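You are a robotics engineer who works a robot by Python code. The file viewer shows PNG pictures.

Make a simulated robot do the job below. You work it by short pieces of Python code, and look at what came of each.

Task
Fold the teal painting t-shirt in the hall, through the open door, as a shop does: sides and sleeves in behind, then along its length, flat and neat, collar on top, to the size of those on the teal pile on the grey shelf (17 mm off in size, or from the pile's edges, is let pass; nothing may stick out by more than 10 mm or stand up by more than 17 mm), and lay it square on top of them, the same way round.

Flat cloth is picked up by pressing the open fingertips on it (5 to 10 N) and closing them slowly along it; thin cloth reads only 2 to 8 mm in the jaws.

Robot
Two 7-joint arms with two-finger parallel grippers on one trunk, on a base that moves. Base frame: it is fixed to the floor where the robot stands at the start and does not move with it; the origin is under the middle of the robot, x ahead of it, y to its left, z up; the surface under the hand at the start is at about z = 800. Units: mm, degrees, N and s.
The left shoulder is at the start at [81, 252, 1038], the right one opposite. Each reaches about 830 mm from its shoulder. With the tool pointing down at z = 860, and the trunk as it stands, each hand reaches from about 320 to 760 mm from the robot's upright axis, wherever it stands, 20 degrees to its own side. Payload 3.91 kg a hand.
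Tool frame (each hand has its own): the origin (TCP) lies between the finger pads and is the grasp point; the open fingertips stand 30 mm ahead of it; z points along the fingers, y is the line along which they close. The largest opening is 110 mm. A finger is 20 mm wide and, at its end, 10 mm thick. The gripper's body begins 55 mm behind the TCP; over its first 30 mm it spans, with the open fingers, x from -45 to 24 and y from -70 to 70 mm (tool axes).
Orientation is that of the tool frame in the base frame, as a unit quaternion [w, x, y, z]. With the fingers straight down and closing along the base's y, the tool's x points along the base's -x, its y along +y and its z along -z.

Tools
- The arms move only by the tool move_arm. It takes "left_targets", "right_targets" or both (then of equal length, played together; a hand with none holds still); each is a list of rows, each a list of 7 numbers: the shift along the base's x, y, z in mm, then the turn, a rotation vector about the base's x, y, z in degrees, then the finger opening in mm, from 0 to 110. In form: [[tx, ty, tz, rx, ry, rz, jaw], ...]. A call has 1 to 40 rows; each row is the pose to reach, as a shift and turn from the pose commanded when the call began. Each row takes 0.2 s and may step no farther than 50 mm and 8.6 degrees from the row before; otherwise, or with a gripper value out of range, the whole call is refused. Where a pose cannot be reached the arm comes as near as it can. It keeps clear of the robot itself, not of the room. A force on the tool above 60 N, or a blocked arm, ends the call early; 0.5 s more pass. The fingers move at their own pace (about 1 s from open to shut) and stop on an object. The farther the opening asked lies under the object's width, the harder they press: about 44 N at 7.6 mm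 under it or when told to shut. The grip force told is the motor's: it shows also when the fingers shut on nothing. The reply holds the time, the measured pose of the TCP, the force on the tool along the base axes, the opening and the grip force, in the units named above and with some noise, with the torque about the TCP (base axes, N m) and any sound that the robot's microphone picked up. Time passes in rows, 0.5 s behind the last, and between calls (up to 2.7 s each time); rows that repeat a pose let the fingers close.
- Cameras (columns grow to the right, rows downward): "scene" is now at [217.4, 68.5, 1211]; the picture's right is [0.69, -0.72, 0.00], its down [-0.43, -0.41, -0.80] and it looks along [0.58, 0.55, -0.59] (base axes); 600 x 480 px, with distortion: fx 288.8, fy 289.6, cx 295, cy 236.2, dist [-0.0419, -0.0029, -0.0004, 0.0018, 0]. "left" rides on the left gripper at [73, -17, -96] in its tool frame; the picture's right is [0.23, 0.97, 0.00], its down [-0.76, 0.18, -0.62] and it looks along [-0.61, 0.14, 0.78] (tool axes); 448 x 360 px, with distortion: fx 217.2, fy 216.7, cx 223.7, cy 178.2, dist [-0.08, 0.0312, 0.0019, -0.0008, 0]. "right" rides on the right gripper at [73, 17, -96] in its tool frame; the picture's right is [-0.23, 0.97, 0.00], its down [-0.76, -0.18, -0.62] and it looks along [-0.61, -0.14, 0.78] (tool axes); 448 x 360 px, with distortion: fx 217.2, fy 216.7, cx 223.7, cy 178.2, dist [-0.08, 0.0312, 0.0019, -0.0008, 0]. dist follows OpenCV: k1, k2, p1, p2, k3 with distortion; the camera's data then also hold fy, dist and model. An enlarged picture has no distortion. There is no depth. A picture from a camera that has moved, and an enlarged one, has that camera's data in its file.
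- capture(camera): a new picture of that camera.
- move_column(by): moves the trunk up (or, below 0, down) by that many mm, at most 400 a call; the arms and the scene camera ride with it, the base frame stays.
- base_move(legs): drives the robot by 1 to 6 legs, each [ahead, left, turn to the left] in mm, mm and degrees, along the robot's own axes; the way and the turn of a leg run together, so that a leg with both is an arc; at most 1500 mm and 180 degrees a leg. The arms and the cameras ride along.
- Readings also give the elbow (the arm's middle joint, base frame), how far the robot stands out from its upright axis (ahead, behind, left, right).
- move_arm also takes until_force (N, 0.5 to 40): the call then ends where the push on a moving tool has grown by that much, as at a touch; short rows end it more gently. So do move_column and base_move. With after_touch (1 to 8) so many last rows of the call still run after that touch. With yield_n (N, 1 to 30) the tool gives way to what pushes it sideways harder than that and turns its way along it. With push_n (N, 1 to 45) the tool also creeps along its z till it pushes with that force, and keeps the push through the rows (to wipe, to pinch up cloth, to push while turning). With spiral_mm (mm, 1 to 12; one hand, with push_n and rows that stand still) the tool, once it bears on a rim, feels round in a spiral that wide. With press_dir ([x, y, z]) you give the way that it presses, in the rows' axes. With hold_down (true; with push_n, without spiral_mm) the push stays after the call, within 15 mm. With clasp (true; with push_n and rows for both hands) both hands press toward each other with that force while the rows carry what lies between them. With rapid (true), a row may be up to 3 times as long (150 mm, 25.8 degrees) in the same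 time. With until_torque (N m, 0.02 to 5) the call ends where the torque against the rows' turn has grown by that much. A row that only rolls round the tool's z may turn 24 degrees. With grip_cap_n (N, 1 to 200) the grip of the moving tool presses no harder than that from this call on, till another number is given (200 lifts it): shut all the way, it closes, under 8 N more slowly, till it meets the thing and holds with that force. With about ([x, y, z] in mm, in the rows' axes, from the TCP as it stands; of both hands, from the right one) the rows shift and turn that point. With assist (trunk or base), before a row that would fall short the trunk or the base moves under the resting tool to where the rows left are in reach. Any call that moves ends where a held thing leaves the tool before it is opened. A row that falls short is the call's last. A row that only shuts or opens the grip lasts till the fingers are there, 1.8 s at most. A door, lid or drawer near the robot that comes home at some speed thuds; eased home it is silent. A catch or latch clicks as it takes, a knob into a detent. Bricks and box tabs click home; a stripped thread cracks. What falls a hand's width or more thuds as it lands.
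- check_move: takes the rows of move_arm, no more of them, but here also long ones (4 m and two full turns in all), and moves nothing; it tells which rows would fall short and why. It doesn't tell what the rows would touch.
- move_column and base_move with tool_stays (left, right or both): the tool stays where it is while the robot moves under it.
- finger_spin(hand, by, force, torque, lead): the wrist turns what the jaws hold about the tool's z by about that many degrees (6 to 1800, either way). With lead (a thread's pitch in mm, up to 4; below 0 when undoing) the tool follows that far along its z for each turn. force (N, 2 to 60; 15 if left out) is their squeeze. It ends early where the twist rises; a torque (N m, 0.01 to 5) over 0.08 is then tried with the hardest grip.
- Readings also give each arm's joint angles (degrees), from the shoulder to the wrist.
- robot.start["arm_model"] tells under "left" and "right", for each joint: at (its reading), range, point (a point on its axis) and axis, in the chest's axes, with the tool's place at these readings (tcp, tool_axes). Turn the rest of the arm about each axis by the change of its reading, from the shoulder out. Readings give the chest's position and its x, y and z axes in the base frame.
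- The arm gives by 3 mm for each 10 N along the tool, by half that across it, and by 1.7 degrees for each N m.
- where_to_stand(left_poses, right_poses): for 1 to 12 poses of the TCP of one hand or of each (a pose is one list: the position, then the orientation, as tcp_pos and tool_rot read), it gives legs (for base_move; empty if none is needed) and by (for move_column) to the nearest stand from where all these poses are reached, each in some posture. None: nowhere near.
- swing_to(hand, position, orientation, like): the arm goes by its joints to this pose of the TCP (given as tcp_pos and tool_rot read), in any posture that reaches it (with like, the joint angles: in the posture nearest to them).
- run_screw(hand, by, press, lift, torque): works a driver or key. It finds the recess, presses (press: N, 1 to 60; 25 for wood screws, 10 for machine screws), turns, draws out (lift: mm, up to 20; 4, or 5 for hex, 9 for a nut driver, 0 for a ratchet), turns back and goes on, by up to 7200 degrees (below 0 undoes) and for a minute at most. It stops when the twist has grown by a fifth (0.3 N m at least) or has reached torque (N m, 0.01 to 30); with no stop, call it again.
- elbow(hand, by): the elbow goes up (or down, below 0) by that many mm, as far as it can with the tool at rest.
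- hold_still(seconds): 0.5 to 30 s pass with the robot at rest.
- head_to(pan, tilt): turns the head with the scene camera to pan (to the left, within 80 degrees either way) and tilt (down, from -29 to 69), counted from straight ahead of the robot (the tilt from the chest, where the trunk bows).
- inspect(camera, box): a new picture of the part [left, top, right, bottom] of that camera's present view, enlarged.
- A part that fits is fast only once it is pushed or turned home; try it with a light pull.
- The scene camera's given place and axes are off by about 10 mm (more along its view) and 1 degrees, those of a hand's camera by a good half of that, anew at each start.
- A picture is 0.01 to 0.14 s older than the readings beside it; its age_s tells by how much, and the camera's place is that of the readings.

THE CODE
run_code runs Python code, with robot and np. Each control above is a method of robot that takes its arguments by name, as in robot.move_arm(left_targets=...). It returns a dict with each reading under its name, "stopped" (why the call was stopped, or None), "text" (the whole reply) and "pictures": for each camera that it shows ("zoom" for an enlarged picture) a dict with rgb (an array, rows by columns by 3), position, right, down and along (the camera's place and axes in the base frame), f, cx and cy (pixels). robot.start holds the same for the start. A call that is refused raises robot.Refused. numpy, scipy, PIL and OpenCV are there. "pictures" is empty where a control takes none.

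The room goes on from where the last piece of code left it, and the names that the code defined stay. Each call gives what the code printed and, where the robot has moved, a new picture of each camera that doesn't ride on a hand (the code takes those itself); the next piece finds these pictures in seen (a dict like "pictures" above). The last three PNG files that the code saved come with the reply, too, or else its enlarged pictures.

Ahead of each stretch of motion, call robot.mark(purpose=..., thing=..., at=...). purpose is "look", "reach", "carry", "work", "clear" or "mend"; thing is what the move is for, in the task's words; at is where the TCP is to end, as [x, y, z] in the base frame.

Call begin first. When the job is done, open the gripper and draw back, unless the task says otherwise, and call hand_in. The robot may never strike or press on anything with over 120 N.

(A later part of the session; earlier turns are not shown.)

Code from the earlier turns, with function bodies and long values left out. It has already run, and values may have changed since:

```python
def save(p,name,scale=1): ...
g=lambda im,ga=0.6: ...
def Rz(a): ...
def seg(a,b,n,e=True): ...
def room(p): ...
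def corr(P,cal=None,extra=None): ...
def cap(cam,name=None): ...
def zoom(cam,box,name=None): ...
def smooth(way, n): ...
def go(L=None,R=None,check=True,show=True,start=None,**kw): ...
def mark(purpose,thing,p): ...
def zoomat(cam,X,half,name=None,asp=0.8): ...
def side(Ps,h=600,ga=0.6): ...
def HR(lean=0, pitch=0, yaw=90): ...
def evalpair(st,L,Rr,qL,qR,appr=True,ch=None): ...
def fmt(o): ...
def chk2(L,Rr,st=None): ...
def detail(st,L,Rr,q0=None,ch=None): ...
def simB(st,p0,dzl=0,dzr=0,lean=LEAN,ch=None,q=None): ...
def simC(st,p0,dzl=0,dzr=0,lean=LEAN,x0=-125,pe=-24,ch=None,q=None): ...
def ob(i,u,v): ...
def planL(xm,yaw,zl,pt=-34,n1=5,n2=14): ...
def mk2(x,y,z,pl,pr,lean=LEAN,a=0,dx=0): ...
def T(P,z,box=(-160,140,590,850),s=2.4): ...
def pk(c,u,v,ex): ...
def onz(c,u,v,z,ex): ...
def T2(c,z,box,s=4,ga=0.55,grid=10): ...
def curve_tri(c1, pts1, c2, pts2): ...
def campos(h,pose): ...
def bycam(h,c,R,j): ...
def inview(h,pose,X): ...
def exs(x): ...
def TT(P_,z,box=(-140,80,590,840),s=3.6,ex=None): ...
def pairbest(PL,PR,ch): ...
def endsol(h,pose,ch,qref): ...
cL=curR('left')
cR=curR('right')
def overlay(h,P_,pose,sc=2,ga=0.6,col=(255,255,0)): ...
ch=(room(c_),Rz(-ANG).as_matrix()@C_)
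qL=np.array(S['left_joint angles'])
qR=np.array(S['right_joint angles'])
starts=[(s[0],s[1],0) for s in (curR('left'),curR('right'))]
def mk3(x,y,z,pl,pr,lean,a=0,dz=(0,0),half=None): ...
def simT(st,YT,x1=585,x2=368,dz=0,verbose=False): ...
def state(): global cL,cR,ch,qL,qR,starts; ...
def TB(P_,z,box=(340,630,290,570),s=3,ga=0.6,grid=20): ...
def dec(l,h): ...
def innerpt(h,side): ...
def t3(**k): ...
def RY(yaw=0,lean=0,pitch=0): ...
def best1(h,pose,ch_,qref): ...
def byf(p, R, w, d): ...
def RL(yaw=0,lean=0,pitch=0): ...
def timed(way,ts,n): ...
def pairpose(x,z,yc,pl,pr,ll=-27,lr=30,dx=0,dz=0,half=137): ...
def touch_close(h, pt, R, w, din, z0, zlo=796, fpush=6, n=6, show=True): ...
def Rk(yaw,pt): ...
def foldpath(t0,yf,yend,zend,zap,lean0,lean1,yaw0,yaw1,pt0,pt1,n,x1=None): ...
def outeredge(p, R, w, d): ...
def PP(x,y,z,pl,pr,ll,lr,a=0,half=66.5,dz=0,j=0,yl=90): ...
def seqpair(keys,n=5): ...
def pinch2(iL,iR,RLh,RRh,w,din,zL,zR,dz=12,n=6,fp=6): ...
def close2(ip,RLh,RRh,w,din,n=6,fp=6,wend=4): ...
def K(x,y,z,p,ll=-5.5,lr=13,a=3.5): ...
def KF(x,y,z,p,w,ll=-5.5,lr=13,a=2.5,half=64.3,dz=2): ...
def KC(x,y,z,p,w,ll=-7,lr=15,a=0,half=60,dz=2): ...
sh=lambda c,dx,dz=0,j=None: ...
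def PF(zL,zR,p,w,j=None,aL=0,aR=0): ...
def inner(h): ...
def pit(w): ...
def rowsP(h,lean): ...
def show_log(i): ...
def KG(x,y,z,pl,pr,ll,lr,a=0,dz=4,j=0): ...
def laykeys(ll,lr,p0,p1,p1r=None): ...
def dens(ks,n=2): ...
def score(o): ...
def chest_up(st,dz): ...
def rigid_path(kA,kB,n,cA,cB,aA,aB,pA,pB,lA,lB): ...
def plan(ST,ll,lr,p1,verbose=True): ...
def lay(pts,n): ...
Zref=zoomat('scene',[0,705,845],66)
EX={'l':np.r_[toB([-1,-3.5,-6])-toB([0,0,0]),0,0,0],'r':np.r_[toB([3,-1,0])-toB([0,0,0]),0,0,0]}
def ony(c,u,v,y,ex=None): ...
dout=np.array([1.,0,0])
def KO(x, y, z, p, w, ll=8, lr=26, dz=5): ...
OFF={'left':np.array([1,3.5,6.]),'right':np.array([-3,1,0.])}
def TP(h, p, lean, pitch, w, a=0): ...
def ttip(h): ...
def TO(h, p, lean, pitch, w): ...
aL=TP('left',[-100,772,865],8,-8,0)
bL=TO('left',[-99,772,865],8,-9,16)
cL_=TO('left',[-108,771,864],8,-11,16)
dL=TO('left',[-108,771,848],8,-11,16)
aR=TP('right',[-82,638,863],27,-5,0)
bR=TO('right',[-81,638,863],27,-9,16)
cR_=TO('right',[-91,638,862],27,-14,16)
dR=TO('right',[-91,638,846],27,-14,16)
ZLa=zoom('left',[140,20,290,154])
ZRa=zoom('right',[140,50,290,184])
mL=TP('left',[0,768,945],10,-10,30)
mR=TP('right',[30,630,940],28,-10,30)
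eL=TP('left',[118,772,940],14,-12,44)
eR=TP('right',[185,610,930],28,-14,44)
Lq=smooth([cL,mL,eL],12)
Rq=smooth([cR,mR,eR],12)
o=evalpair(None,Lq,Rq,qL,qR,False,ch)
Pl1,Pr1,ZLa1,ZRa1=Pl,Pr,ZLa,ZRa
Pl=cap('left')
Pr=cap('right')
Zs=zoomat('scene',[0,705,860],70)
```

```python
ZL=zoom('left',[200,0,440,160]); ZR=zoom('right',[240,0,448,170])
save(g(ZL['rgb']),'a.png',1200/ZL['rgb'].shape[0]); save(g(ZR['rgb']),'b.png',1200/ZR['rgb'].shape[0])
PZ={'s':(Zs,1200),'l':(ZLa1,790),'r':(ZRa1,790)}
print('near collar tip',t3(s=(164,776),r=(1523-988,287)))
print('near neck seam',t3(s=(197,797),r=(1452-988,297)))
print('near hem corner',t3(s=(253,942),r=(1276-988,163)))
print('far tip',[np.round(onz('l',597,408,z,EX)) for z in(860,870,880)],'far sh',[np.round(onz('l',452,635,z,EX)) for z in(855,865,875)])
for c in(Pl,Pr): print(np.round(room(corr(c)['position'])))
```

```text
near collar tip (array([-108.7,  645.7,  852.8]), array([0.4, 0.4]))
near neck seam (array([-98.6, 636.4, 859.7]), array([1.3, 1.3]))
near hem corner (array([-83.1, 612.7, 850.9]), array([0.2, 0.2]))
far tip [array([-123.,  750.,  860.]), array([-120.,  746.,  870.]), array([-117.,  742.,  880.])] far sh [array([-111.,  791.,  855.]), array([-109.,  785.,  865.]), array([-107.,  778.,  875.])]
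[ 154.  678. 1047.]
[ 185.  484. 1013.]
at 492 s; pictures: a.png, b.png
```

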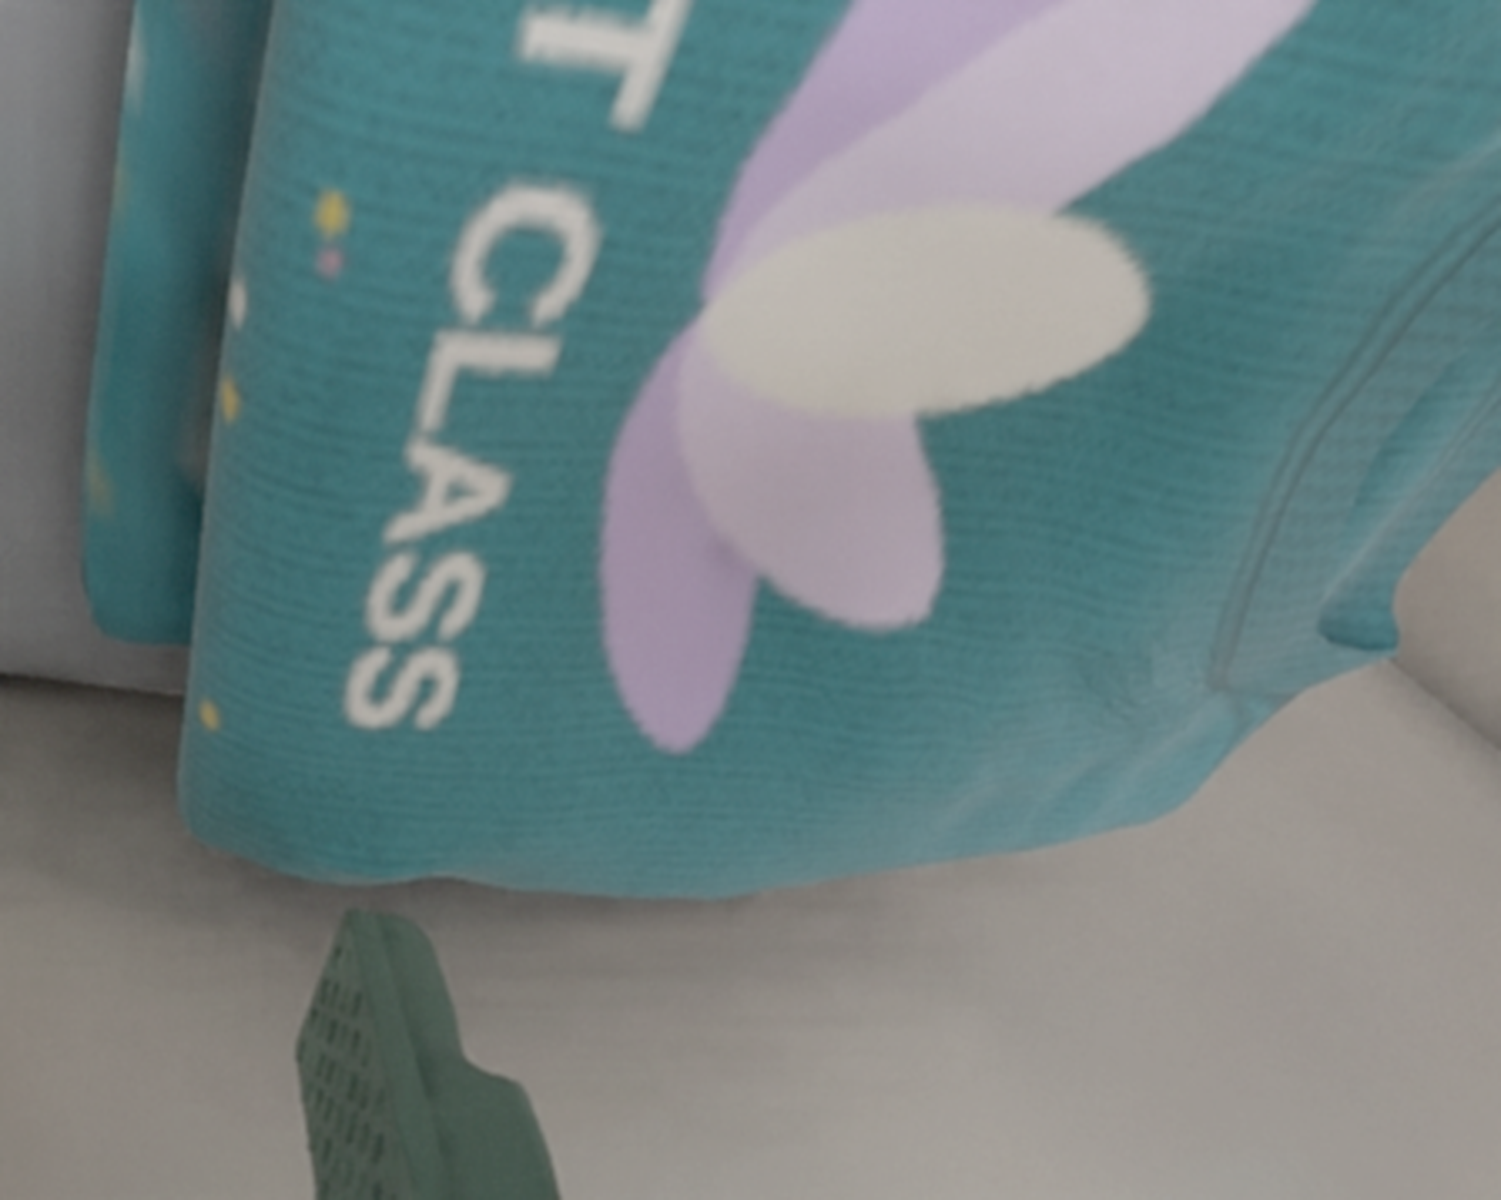

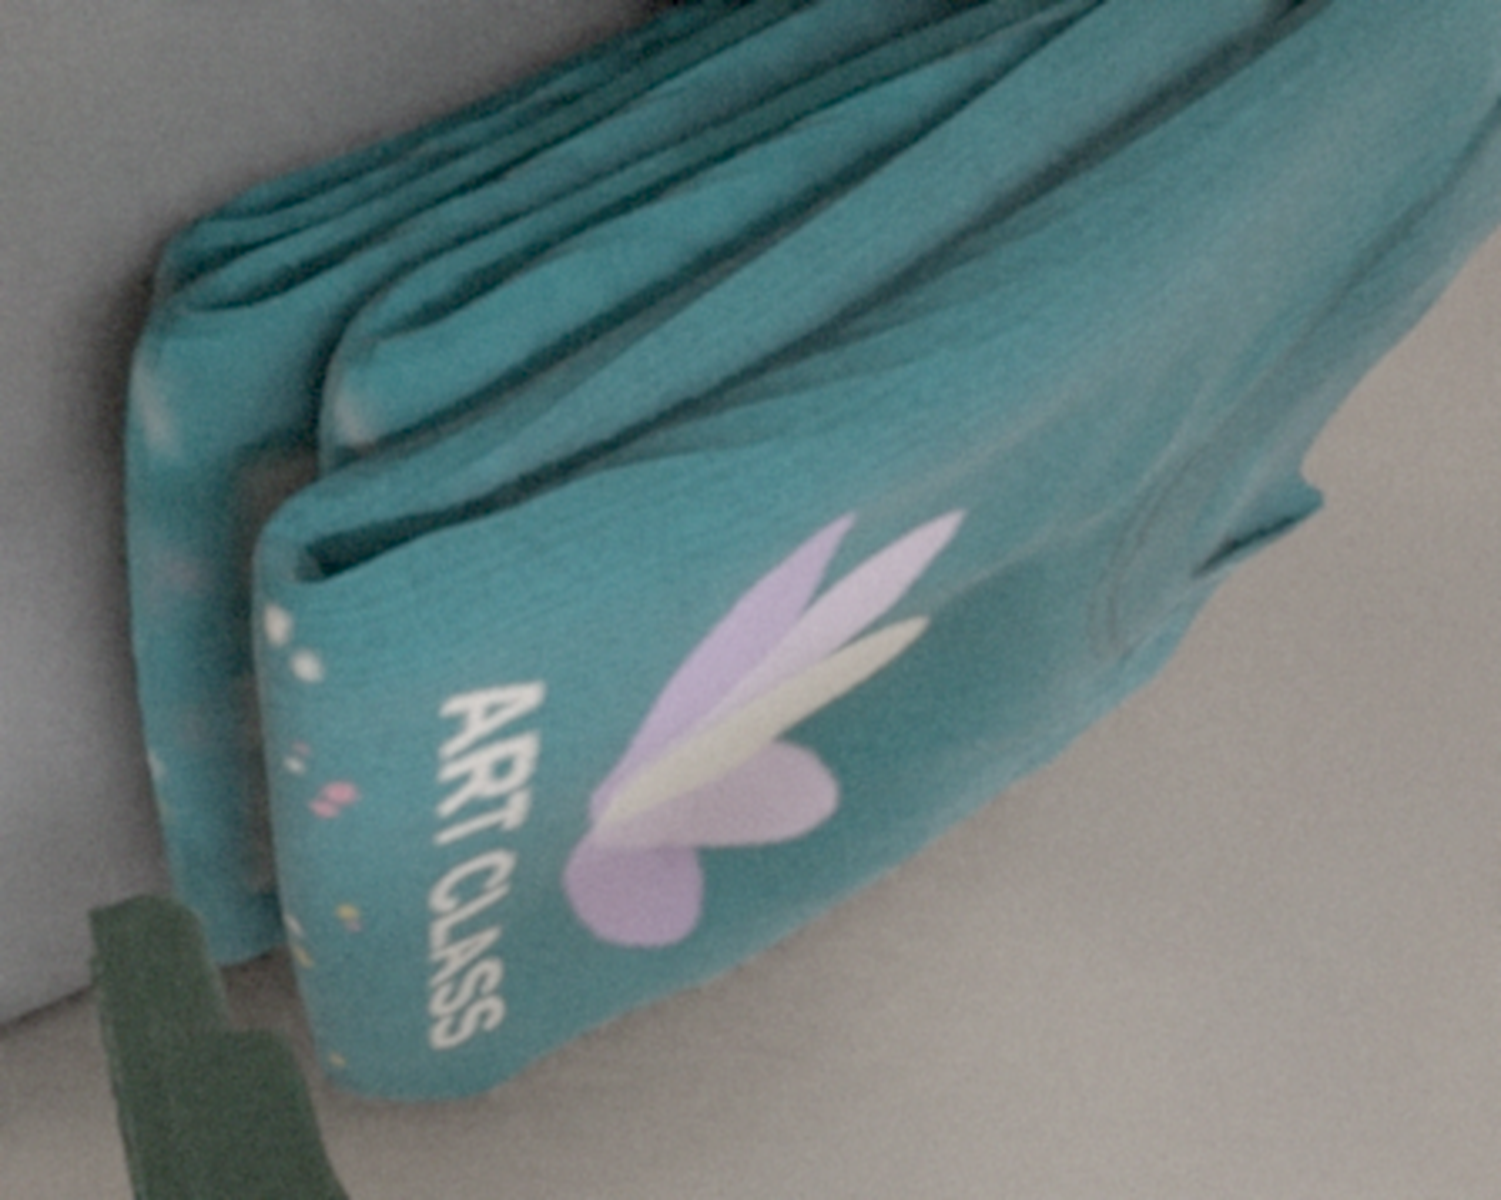

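```python
PZ={'s':(Zs,1200),'l':(ZL,1200),'r':(ZR,1200),'l0':(ZLa1,790),'r0':(ZRa1,790)}
F={'yellow dot':dict(s=(1270,568),l=(331,213),r=(347,912)),'far yellow':dict(s=(1250,332),l=(209,715),r=(338,1060)),
'pink dot':dict(s=(1289,716),r=(343,794)),'white dot':dict(s=(1311,862),r=(307,665)),
'lotus base':dict(s=(1035,521),l=(705,315),r=(592,840)),'white tip':dict(s=(698,525),l=(1150,298),r=(929,619)),
'near purple':dict(s=(900,740),r=(856,513)),'near pink':dict(s=(752,655),r=(964,510)),'far purple':dict(s=(900,289),l=(680,752),r=(680,940)),
'far pink':dict(s=(767,366),l=(925,618),r=(835,800)),'A foot':dict(s=(1218,762),r=(443,700)),'T top':dict(s=(1128,588),l=(640,130)),
'far collar tip':dict(l=(1398,650),r=(1324,500),l0=(597,408)),'far sh':dict(l=(1170,812),l0=(452,635)),'far neck seam':dict(l=(1300,695),l0=(522,465)),
'pk fold inner corner':dict(s=(1305,915),r=(318,578)),'pile top corner':dict(s=(1165,1022),r=(372,335)),'pile 2nd corner':dict(s=(1260,1098),r=(178,300))}
for k_,v in F.items(): print(k_,*t3(**v))
print('shelf back edge l',onz('l',20,675,797,EX),onz('l',170,692,797,EX),'r',onz('r',40,1010,797,EX),'s',onz('s',1350,442,797,EX))
for z in(820,830): print('2nd far corner',z,onz('l',100,630,z,EX),onz('r',215,965,z,EX),'2nd fold',onz('l',100,300,z,EX))
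for z in(860,870,880): print('pk fold',z,onz('l',183,810,z,EX),onz('l',232,300,z,EX),onz('l',270,20,z,EX),'far edge',onz('l',340,882,z,EX),onz('l',700,898,z,EX),onz('l',1000,852,z,EX))
```

```text
yellow dot [ 97.8 720.2 874. ] [0.2 0.2 0.3]
far yellow [ 92.2 790.6 868.5] [0.4 0.7 1. ]
pink dot [102.3 682.1 875.9] [0.2 0.2]
white dot [108.2 652.7 872.1] [0.6 0.6]
lotus base [ 51.5 720.1 880.3] [1.3 0.7 1. ]
white tip [-14.3 710.7 873.1] [0.6 0.4 0.3]
near purple [ 31.  655.6 885.8] [0.1 0.1]
near pink [  1.1 674.9 879.7] [0.3 0.3]
far purple [ 17.7 778.8 880.6] [1.  1.1 0.7]
far pink [ -7.7 751.1 879.9] [1.5 1.7 1.9]
A foot [ 89.  665.8 879.3] [0.5 0.5]
T top [ 69.8 704.7 880.9] [0.8 0.8]
far collar tip [-123.6  750.1  863. ] [3.3 2.4 1.9]
far sh [-108.9  787.8  865.2] [2.7 2.7]
far neck seam [-114.   761.3  863.2] [2.9 2.9]
pk fold inner corner [106.9 640.1 871.1] [0.7 0.7]
pile top corner [ 86.5 629.4 845.4] [0.8 0.8]
pile 2nd corner [106.9 626.8 827.3] [1.5 1.5]
shelf back edge l [111.6 834.6 797. ] [ 78.1 834.5 797. ] r [142.2 832.9 797. ] s [127.  830.9 797. ]
2nd far corner 820 [101.8 807.9 820. ] [ 99.5 810.2 820. ] 2nd fold [112.4 752.7 820. ]
2nd far corner 830 [104.1 801.9 830. ] [104.1 793.2 830. ] 2nd fold [114.3 749.1 830. ]
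pk fold 860 [ 89.4 816.8 860. ] [103.  735.7 860. ] [106.3 708.  860. ] far edge [ 54.  830.7 860. ] [-26.  827.4 860. ] [-87.5 808.6 860. ]
pk fold 870 [ 92.9 809.  870. ] [105.7 732.3 870. ] [108.9 706.1 870. ] far edge [ 59.4 822.1 870. ] [-16.1 819.  870. ] [-74.2 801.2 870. ]
pk fold 880 [ 96.4 801.1 880. ] [108.5 729.  880. ] [111.5 704.3 880. ] far edge [ 64.9 813.5 880. ] [ -6.2 810.5 880. ] [-61.  793.8 880. ]
at 492 s; pictures: none, as the robot has not moved
```

```python
state()
def TOo(h,p,lean,pitch,w,a=0): return byf(np.array(p,float)+OFF[h],Rz(a)*HR(lean,pitch),w,dout)
obsL=TP('left',[-25,730,1010],4,-4,30)
for lean,pitch in((16,-40),(22,-40),(22,-50),(28,-40)):
    pre=TOo('right',[122,778,885],lean,pitch,40,5); g0=TOo('right',[102,780,856],lean,pitch,40,5)
    mid=TP('right',[178,690,925],(28+lean)/2,(-14+pitch)/2,42)
    Lq=seg(cL,obsL,9)+[obsL]*5; Rq=smooth([cR,mid,pre],14)
    o=evalpair(None,Lq+[obsL],Rq+[g0],qL,qR,False,ch); print(lean,pitch,fmt(o),np.round(o['right']['q']),np.round(o['right']['el']),chk2(Lq+[obsL],Rq+[g0])[:80])
```

```text
16 -40 l err 0 jm 17 wall 37 furn 229 body 154 | r err 0 jm 21 wall 26 furn 144 body 177 | pair 19 [ 90.  -2. -61.  35.  89. -62.  11.] [ 308.  436. 1063.] every row is in reach
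22 -40 l err 0 jm 17 wall 37 furn 229 body 154 | r err 0 jm 26 wall 38 furn 137 body 187 | pair 20 [ 87.   3. -62.  48.  84. -56.  20.] [ 337.  423. 1042.] every row is in reach
22 -50 l err 0 jm 17 wall 37 furn 229 body 154 | r err 0 jm 27 wall 37 furn 123 body 188 | pair 23 [ 84.   4. -57.  44.  94. -55.  11.] [ 339.  417. 1030.] every row is in reach
28 -40 l err 0 jm 17 wall 37 furn 229 body 154 | r err 0 jm 30 wall 42 furn 129 body 188 | pair 21 [ 84.   7. -64.  57.  78. -49.  28.] [ 357.  412. 1028.] every row is in reach
at 492 s; pictures: scene
```

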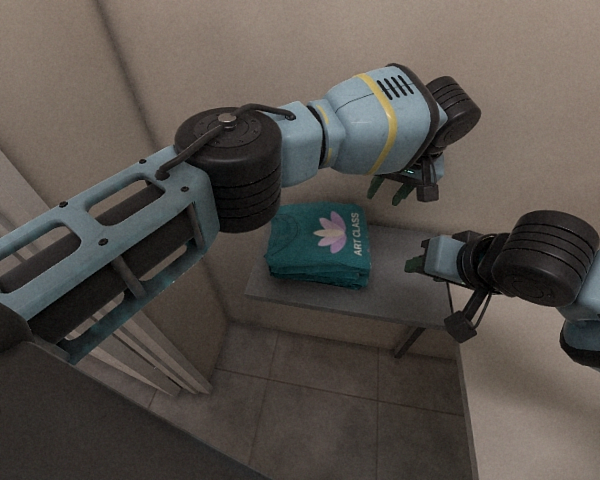

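```python
lean,pitch=18,-45
pre=TOo('right',[116,778,874],lean,pitch,40,5); g0=TOo('right',[101,780,856],lean,pitch,40,5)
mid=TP('right',[172,700,922],(28+lean)/2,(-14+pitch)/2,42)
Lq=seg(cL,obsL,9)+[obsL]*5; Rq=smooth([cR,mid,pre],14)
print(fmt(evalpair(None,Lq,Rq,qL,qR,False,ch)))
Zs1,ZL1,ZR1=Zs,ZL,ZR
mark('mend','teal t-shirt: its far fold corner',g0[0])
r=go(L=Lq,R=Rq)
print(ttip('left'),ttip('right'))
Pl=cap('left'); Pr=cap('right'); Zs=zoomat('scene',[10,715,865],72); ZRa=zoom('right',[130,40,330,200])
save(g(Zs['rgb']),'a.png',1200/Zs['rgb'].shape[0]); save(side([Pl,Pr],790),'b.png'); save(overlay('right',ZRa,g0,2.5),'c.png')
```

```text
l err 0 jm 17 wall 37 furn 229 body 154 | r err 0 jm 26 wall 32 furn 151 body 188 | pair 19
  left err 0.1 wall 45 furn 229 jm 17 q [117.  26. -86.  77.  87. -98.  62.] elbow [-265.  550. 1200.]
  right err 0.0 wall 44 furn 151 jm 26 q [ 88.   3. -58.  43.  92. -62.  13.] elbow [ 339.  427. 1052.]
t 494.8 stopped: None
  left [-104.4, 724.2, 1046.2] [0.004, 0.743, -0.667, -0.054] F [0.2, -0.5, 0.2] w 31.5 g 0.0 elb [-325.1, 516.9, 1200.1] q [116.8, 25.8, -86.1, 76.8, 86.4, -98.3, 61.6]
  right [30.4, 779.1, 908.1] [0.2, 0.669, -0.624, -0.351] F [1.4, -2.9, -0.2] w 39.5 g 0.0 elb [285.9, 462.0, 1051.0] q [88.0, 3.0, -57.2, 42.6, 90.6, -61.9, 13.1]
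  base [13.7, 121.5, 84.9] out [700.0, 280.0, 440.0, 330.0] chest [15.0, 156.4, 1183.4] head [21.9, 50.0]
  >> left joints allow a turn about the tool's z of: [230.0, -110.0]
  >> right joints allow a turn about the tool's z of: [160.0, -180.0]
[ -25.1  730.1 1010.4] [100.5 777.2 887.9]
at 495 s; pictures: scene, a.png, b.png, c.png
```

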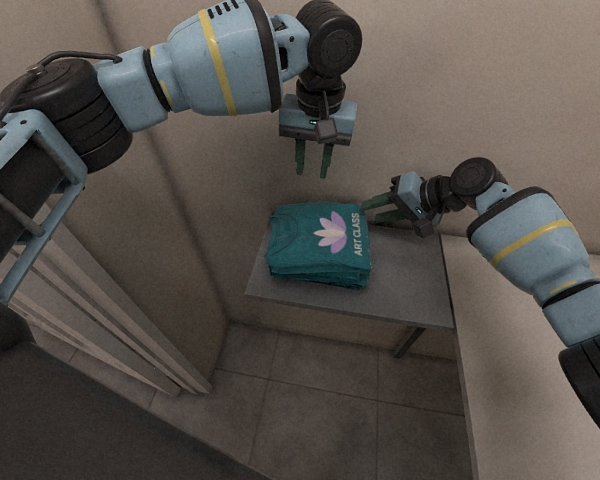

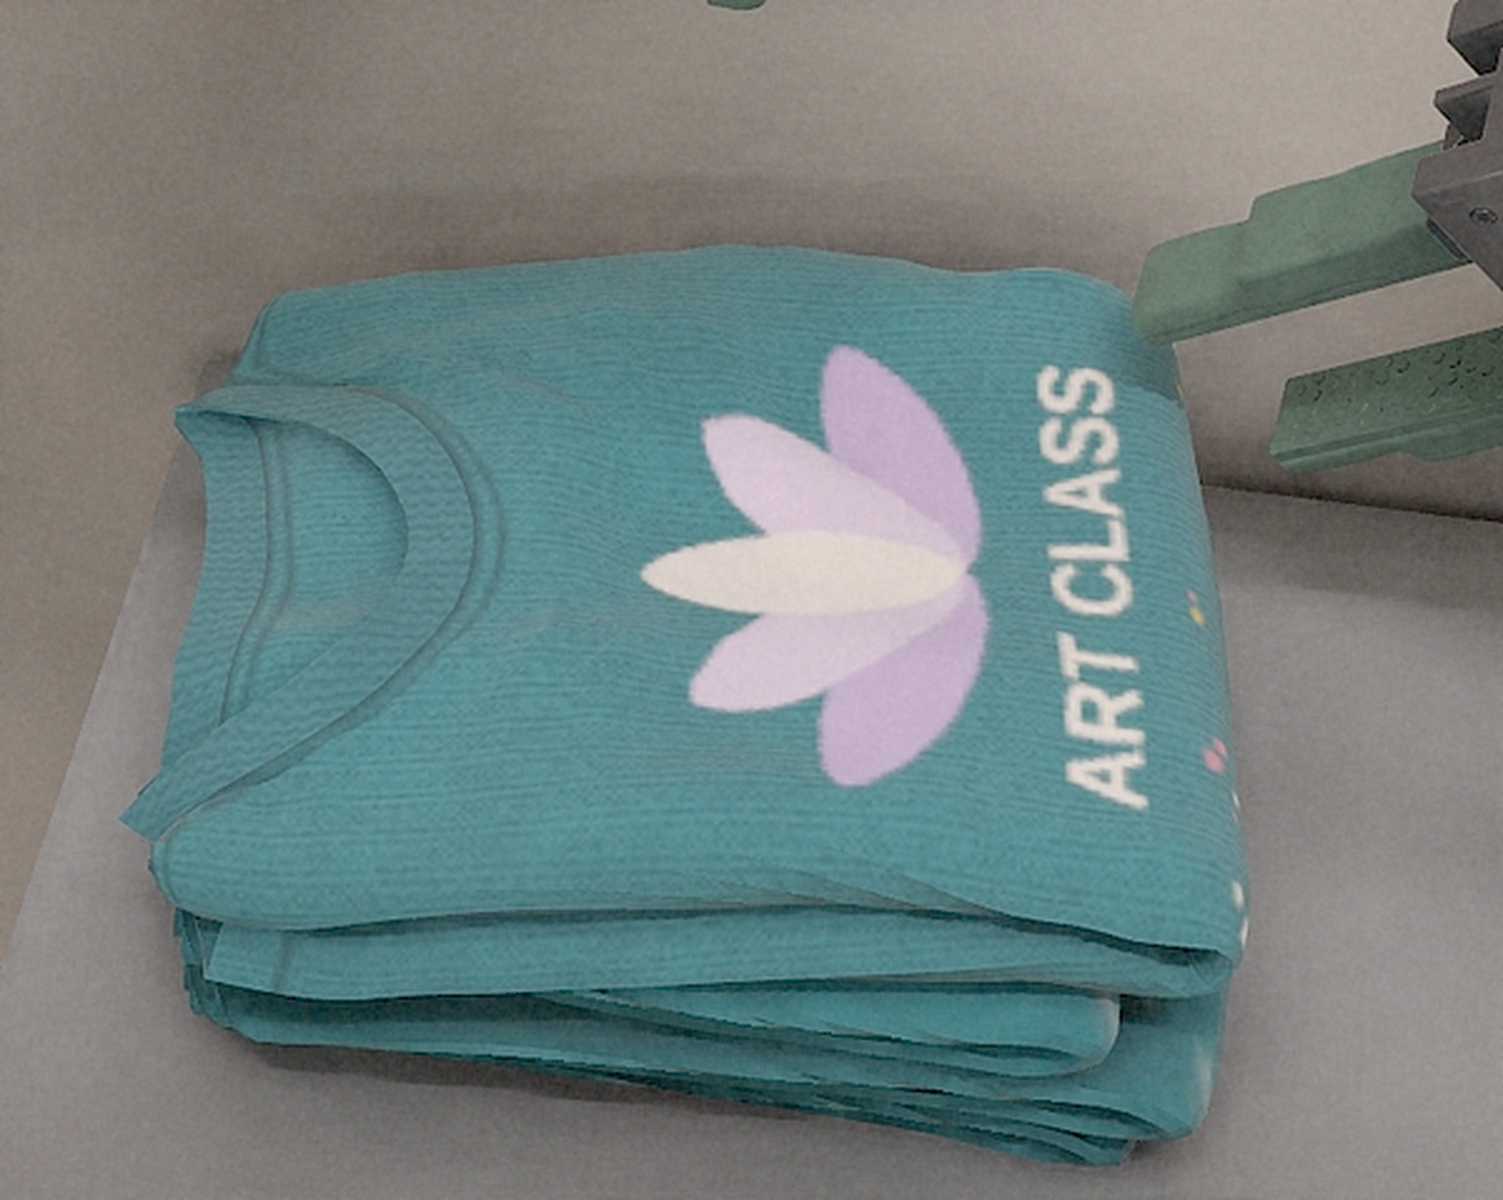

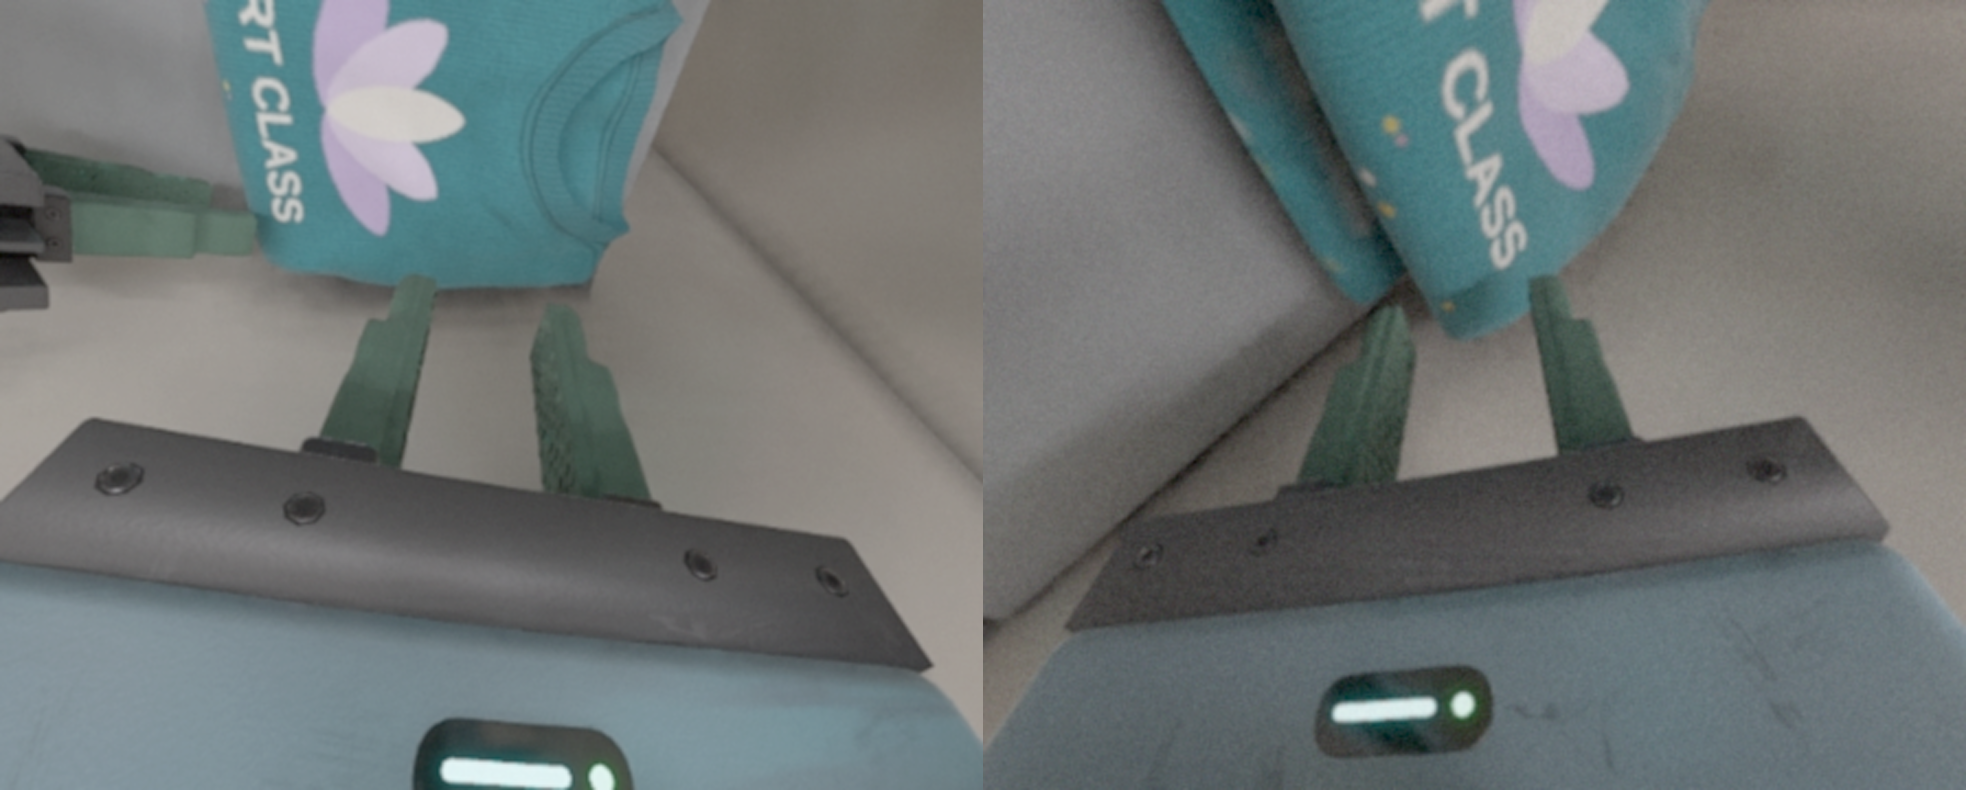

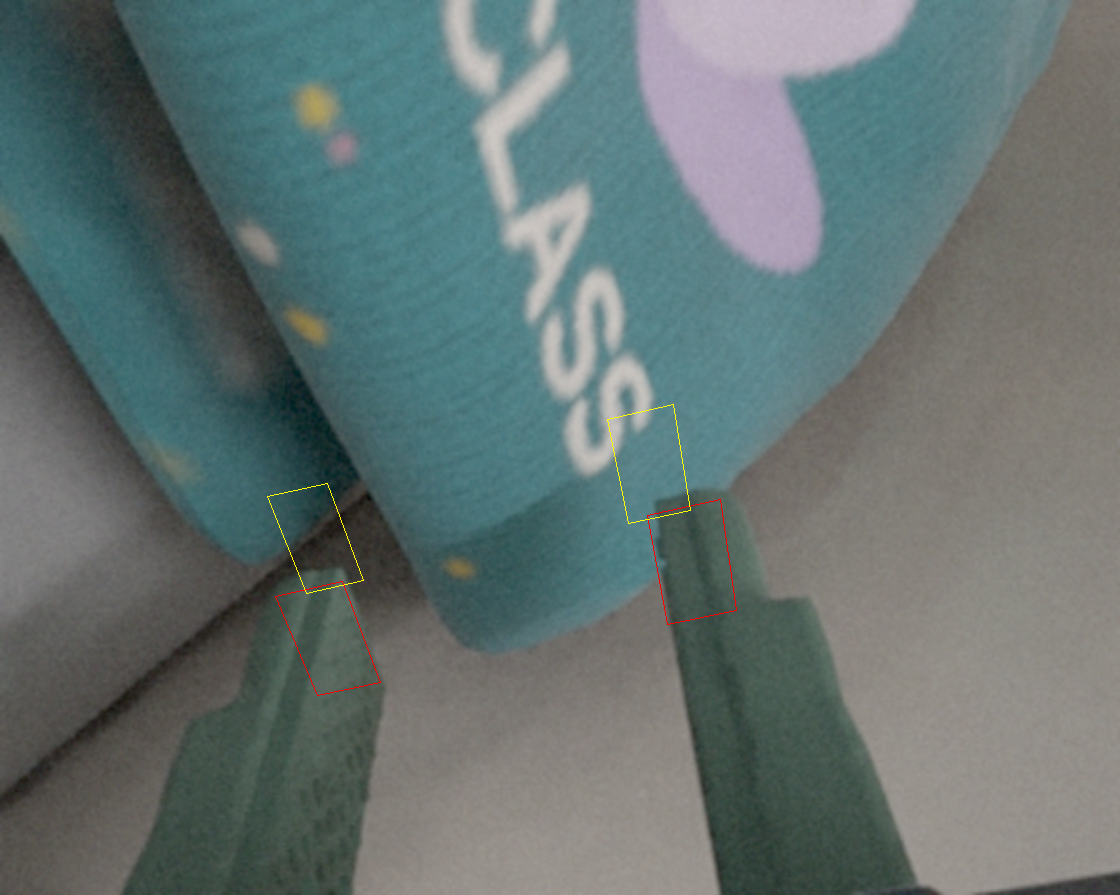

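```python
state()
g0=TOo('right',[96,781,852],lean,pitch,40,5)
cen=g0[0]+g0[1].apply([0,0,30])-OFF['right']; print(cen)
g1=TP('right',cen+[1,0,-1],lean,pitch,0,5)
r=go(R=seg(cR,g0,4)+seg(g0,g1,6,False)+[g1])
print(ttip('right'))
Pl=cap('left'); Pr=cap('right'); Zs2=zoomat('scene',[10,715,865],72); ZRa=zoom('right',[130,40,330,200])
save(g(Zs2['rgb']),'a.png',1200/Zs2['rgb'].shape[0]); save(side([Pl,ZRa],790),'b.png')
```

```text
[ 81.9 779.8 866.1]
  right err 0.2 wall 41 furn 134 jm 22 q [ 88.  -1. -57.  36.  91. -60.   9.] elbow [ 312.  430. 1049.]
t 498.9 stopped: None
  left [-104.4, 724.2, 1046.2] [0.004, 0.743, -0.667, -0.054] F [-0.3, -0.5, 0.2] w 31.5 g 0.0 elb [-325.1, 516.9, 1200.1] q [116.8, 25.8, -86.1, 76.8, 86.4, -98.3, 61.6]
  right [13.0, 779.7, 885.8] [0.201, 0.669, -0.624, -0.352] F [1.3, -2.8, 0.2] w 7.0 g 20.7 elb [262.0, 462.1, 1048.0] q [87.4, -1.2, -56.7, 36.0, 90.3, -60.1, 9.1]
  base [13.7, 121.5, 84.9] out [700.0, 280.0, 440.0, 320.0] chest [15.0, 156.4, 1183.4] head [21.9, 50.0]
  >> right joints allow a turn about the tool's z of: [160.0, -180.0]
[ 83.3 779.7 865.6]
at 499 s; pictures: scene, a.png, b.png
```

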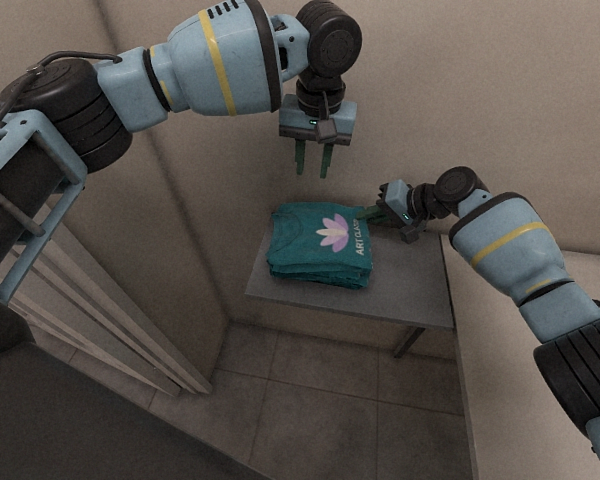

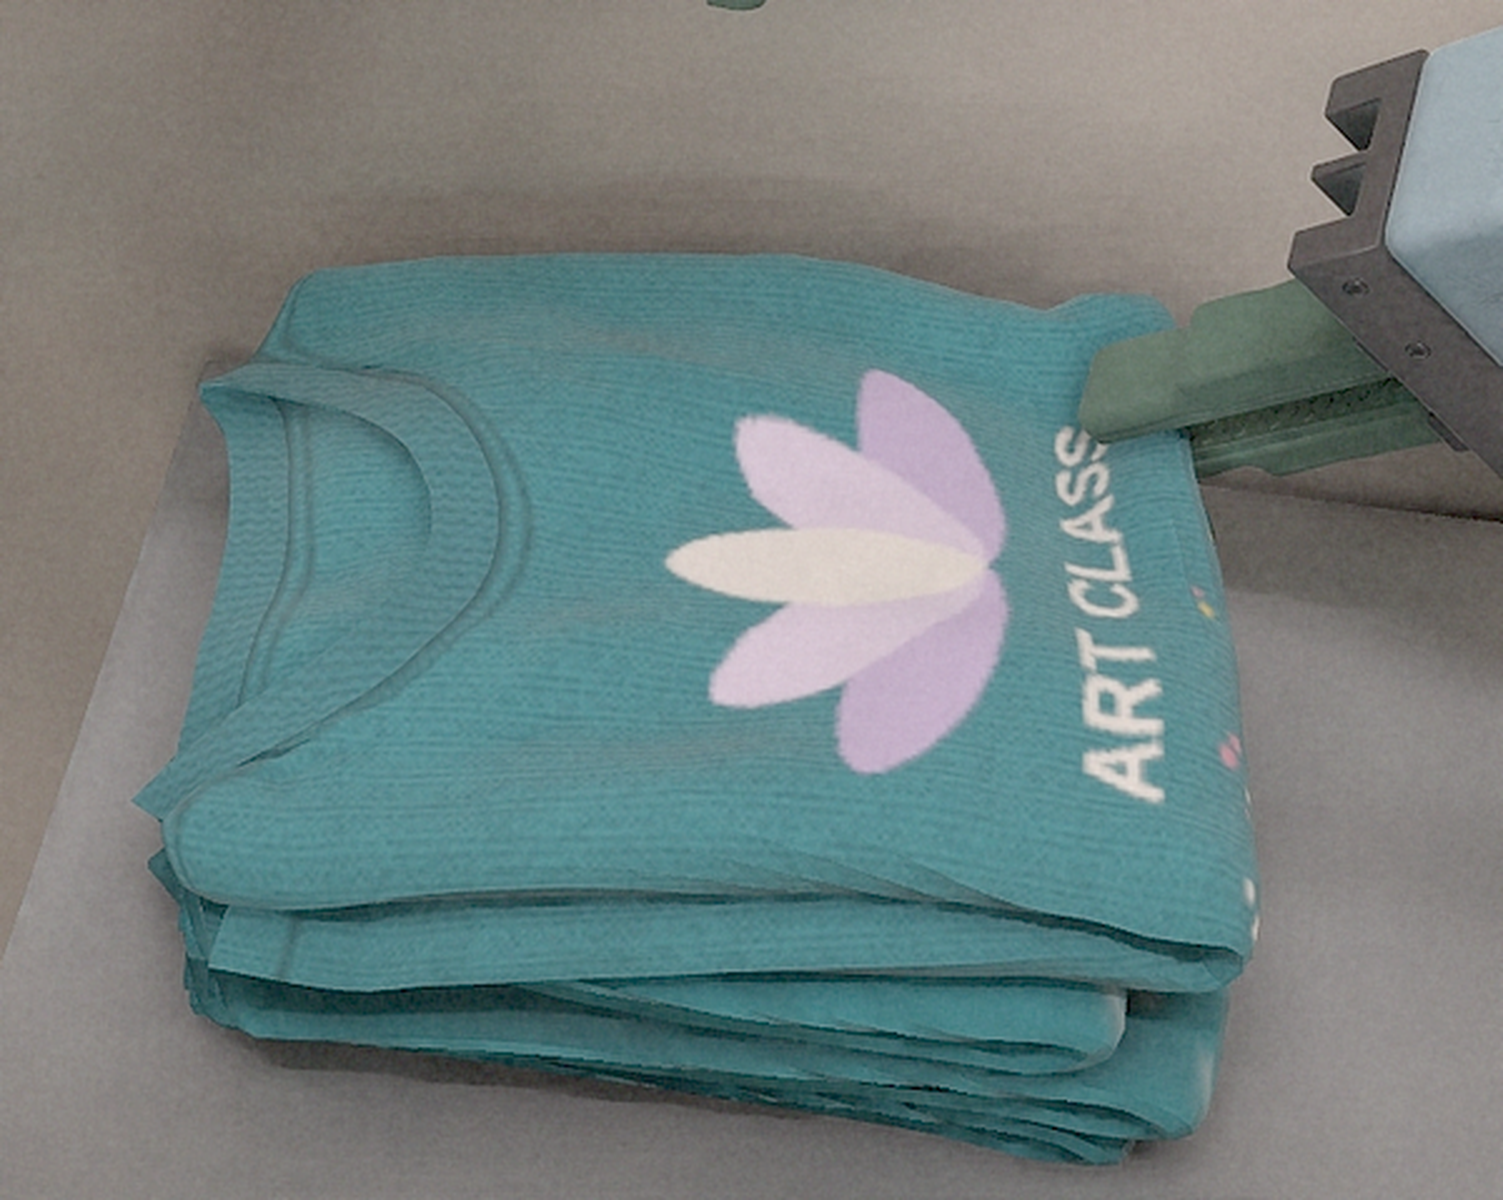

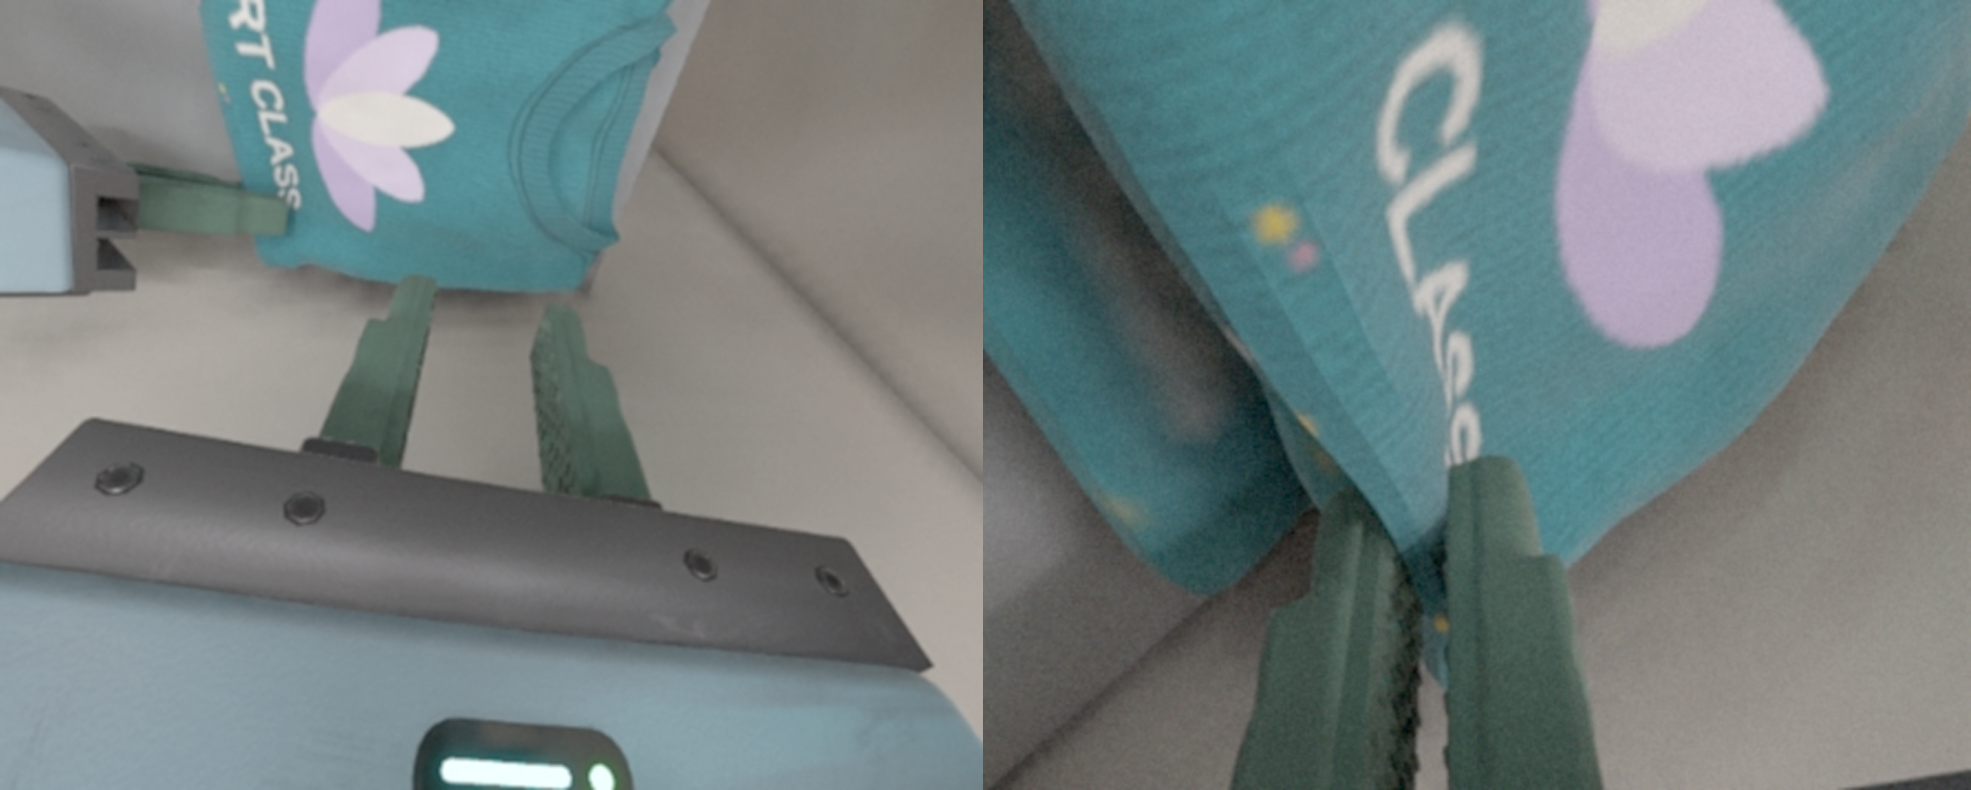

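```python
state()
t0_=ttip('right')
g2=TP('right',t0_+[13,-2,0],lean,-50,0,0)
mark('mend','teal t-shirt: turn it square on the pile',g2[0])
r=go(R=seg(starts[1],g2,7))
print(ttip('right'))
Pl=cap('left'); Pr=cap('right'); Zs3=zoomat('scene',[10,715,865],72); ZLa=zoom('left',[80,0,340,150])
save(g(Zs3['rgb']),'a.png',1200/Zs3['rgb'].shape[0]); save(side([ZLa,Pr],790),'b.png')
save(np.hstack([TB(Zs,868,box=(-140,140,595,835),s=4),TB(Zs3,868,box=(-140,140,595,835),s=4)]),'c.png')
```

```text
right err 0.1 wall 43 furn 120 jm 22 q [ 83.   4. -55.  44.  91. -56.  15.] elbow [ 340.  416. 1026.]
t 500.8 stopped: None
  left [-104.3, 724.2, 1046.1] [0.004, 0.743, -0.667, -0.054] F [0.1, -0.2, 0.2] w 31.5 g 0.1 elb [-325.1, 516.9, 1200.1] q [116.8, 25.8, -86.1, 76.8, 86.4, -98.3, 61.6]
  right [27.0, 777.1, 883.8] [-0.219, -0.623, 0.645, 0.383] F [0.8, -3.2, 0.1] w 7.0 g 21.0 elb [288.9, 450.8, 1026.0] q [83.2, 3.6, -54.7, 44.2, 90.7, -56.7, 14.4]
  base [13.7, 121.5, 84.9] out [690.0, 280.0, 440.0, 330.0] chest [15.1, 156.4, 1183.4] head [21.9, 50.0]
  >> right joints allow a turn about the tool's z of: [160.0, -180.0]
[ 95.9 777.2 865.5]
at 501 s; pictures: scene, a.png, b.png, c.png
```

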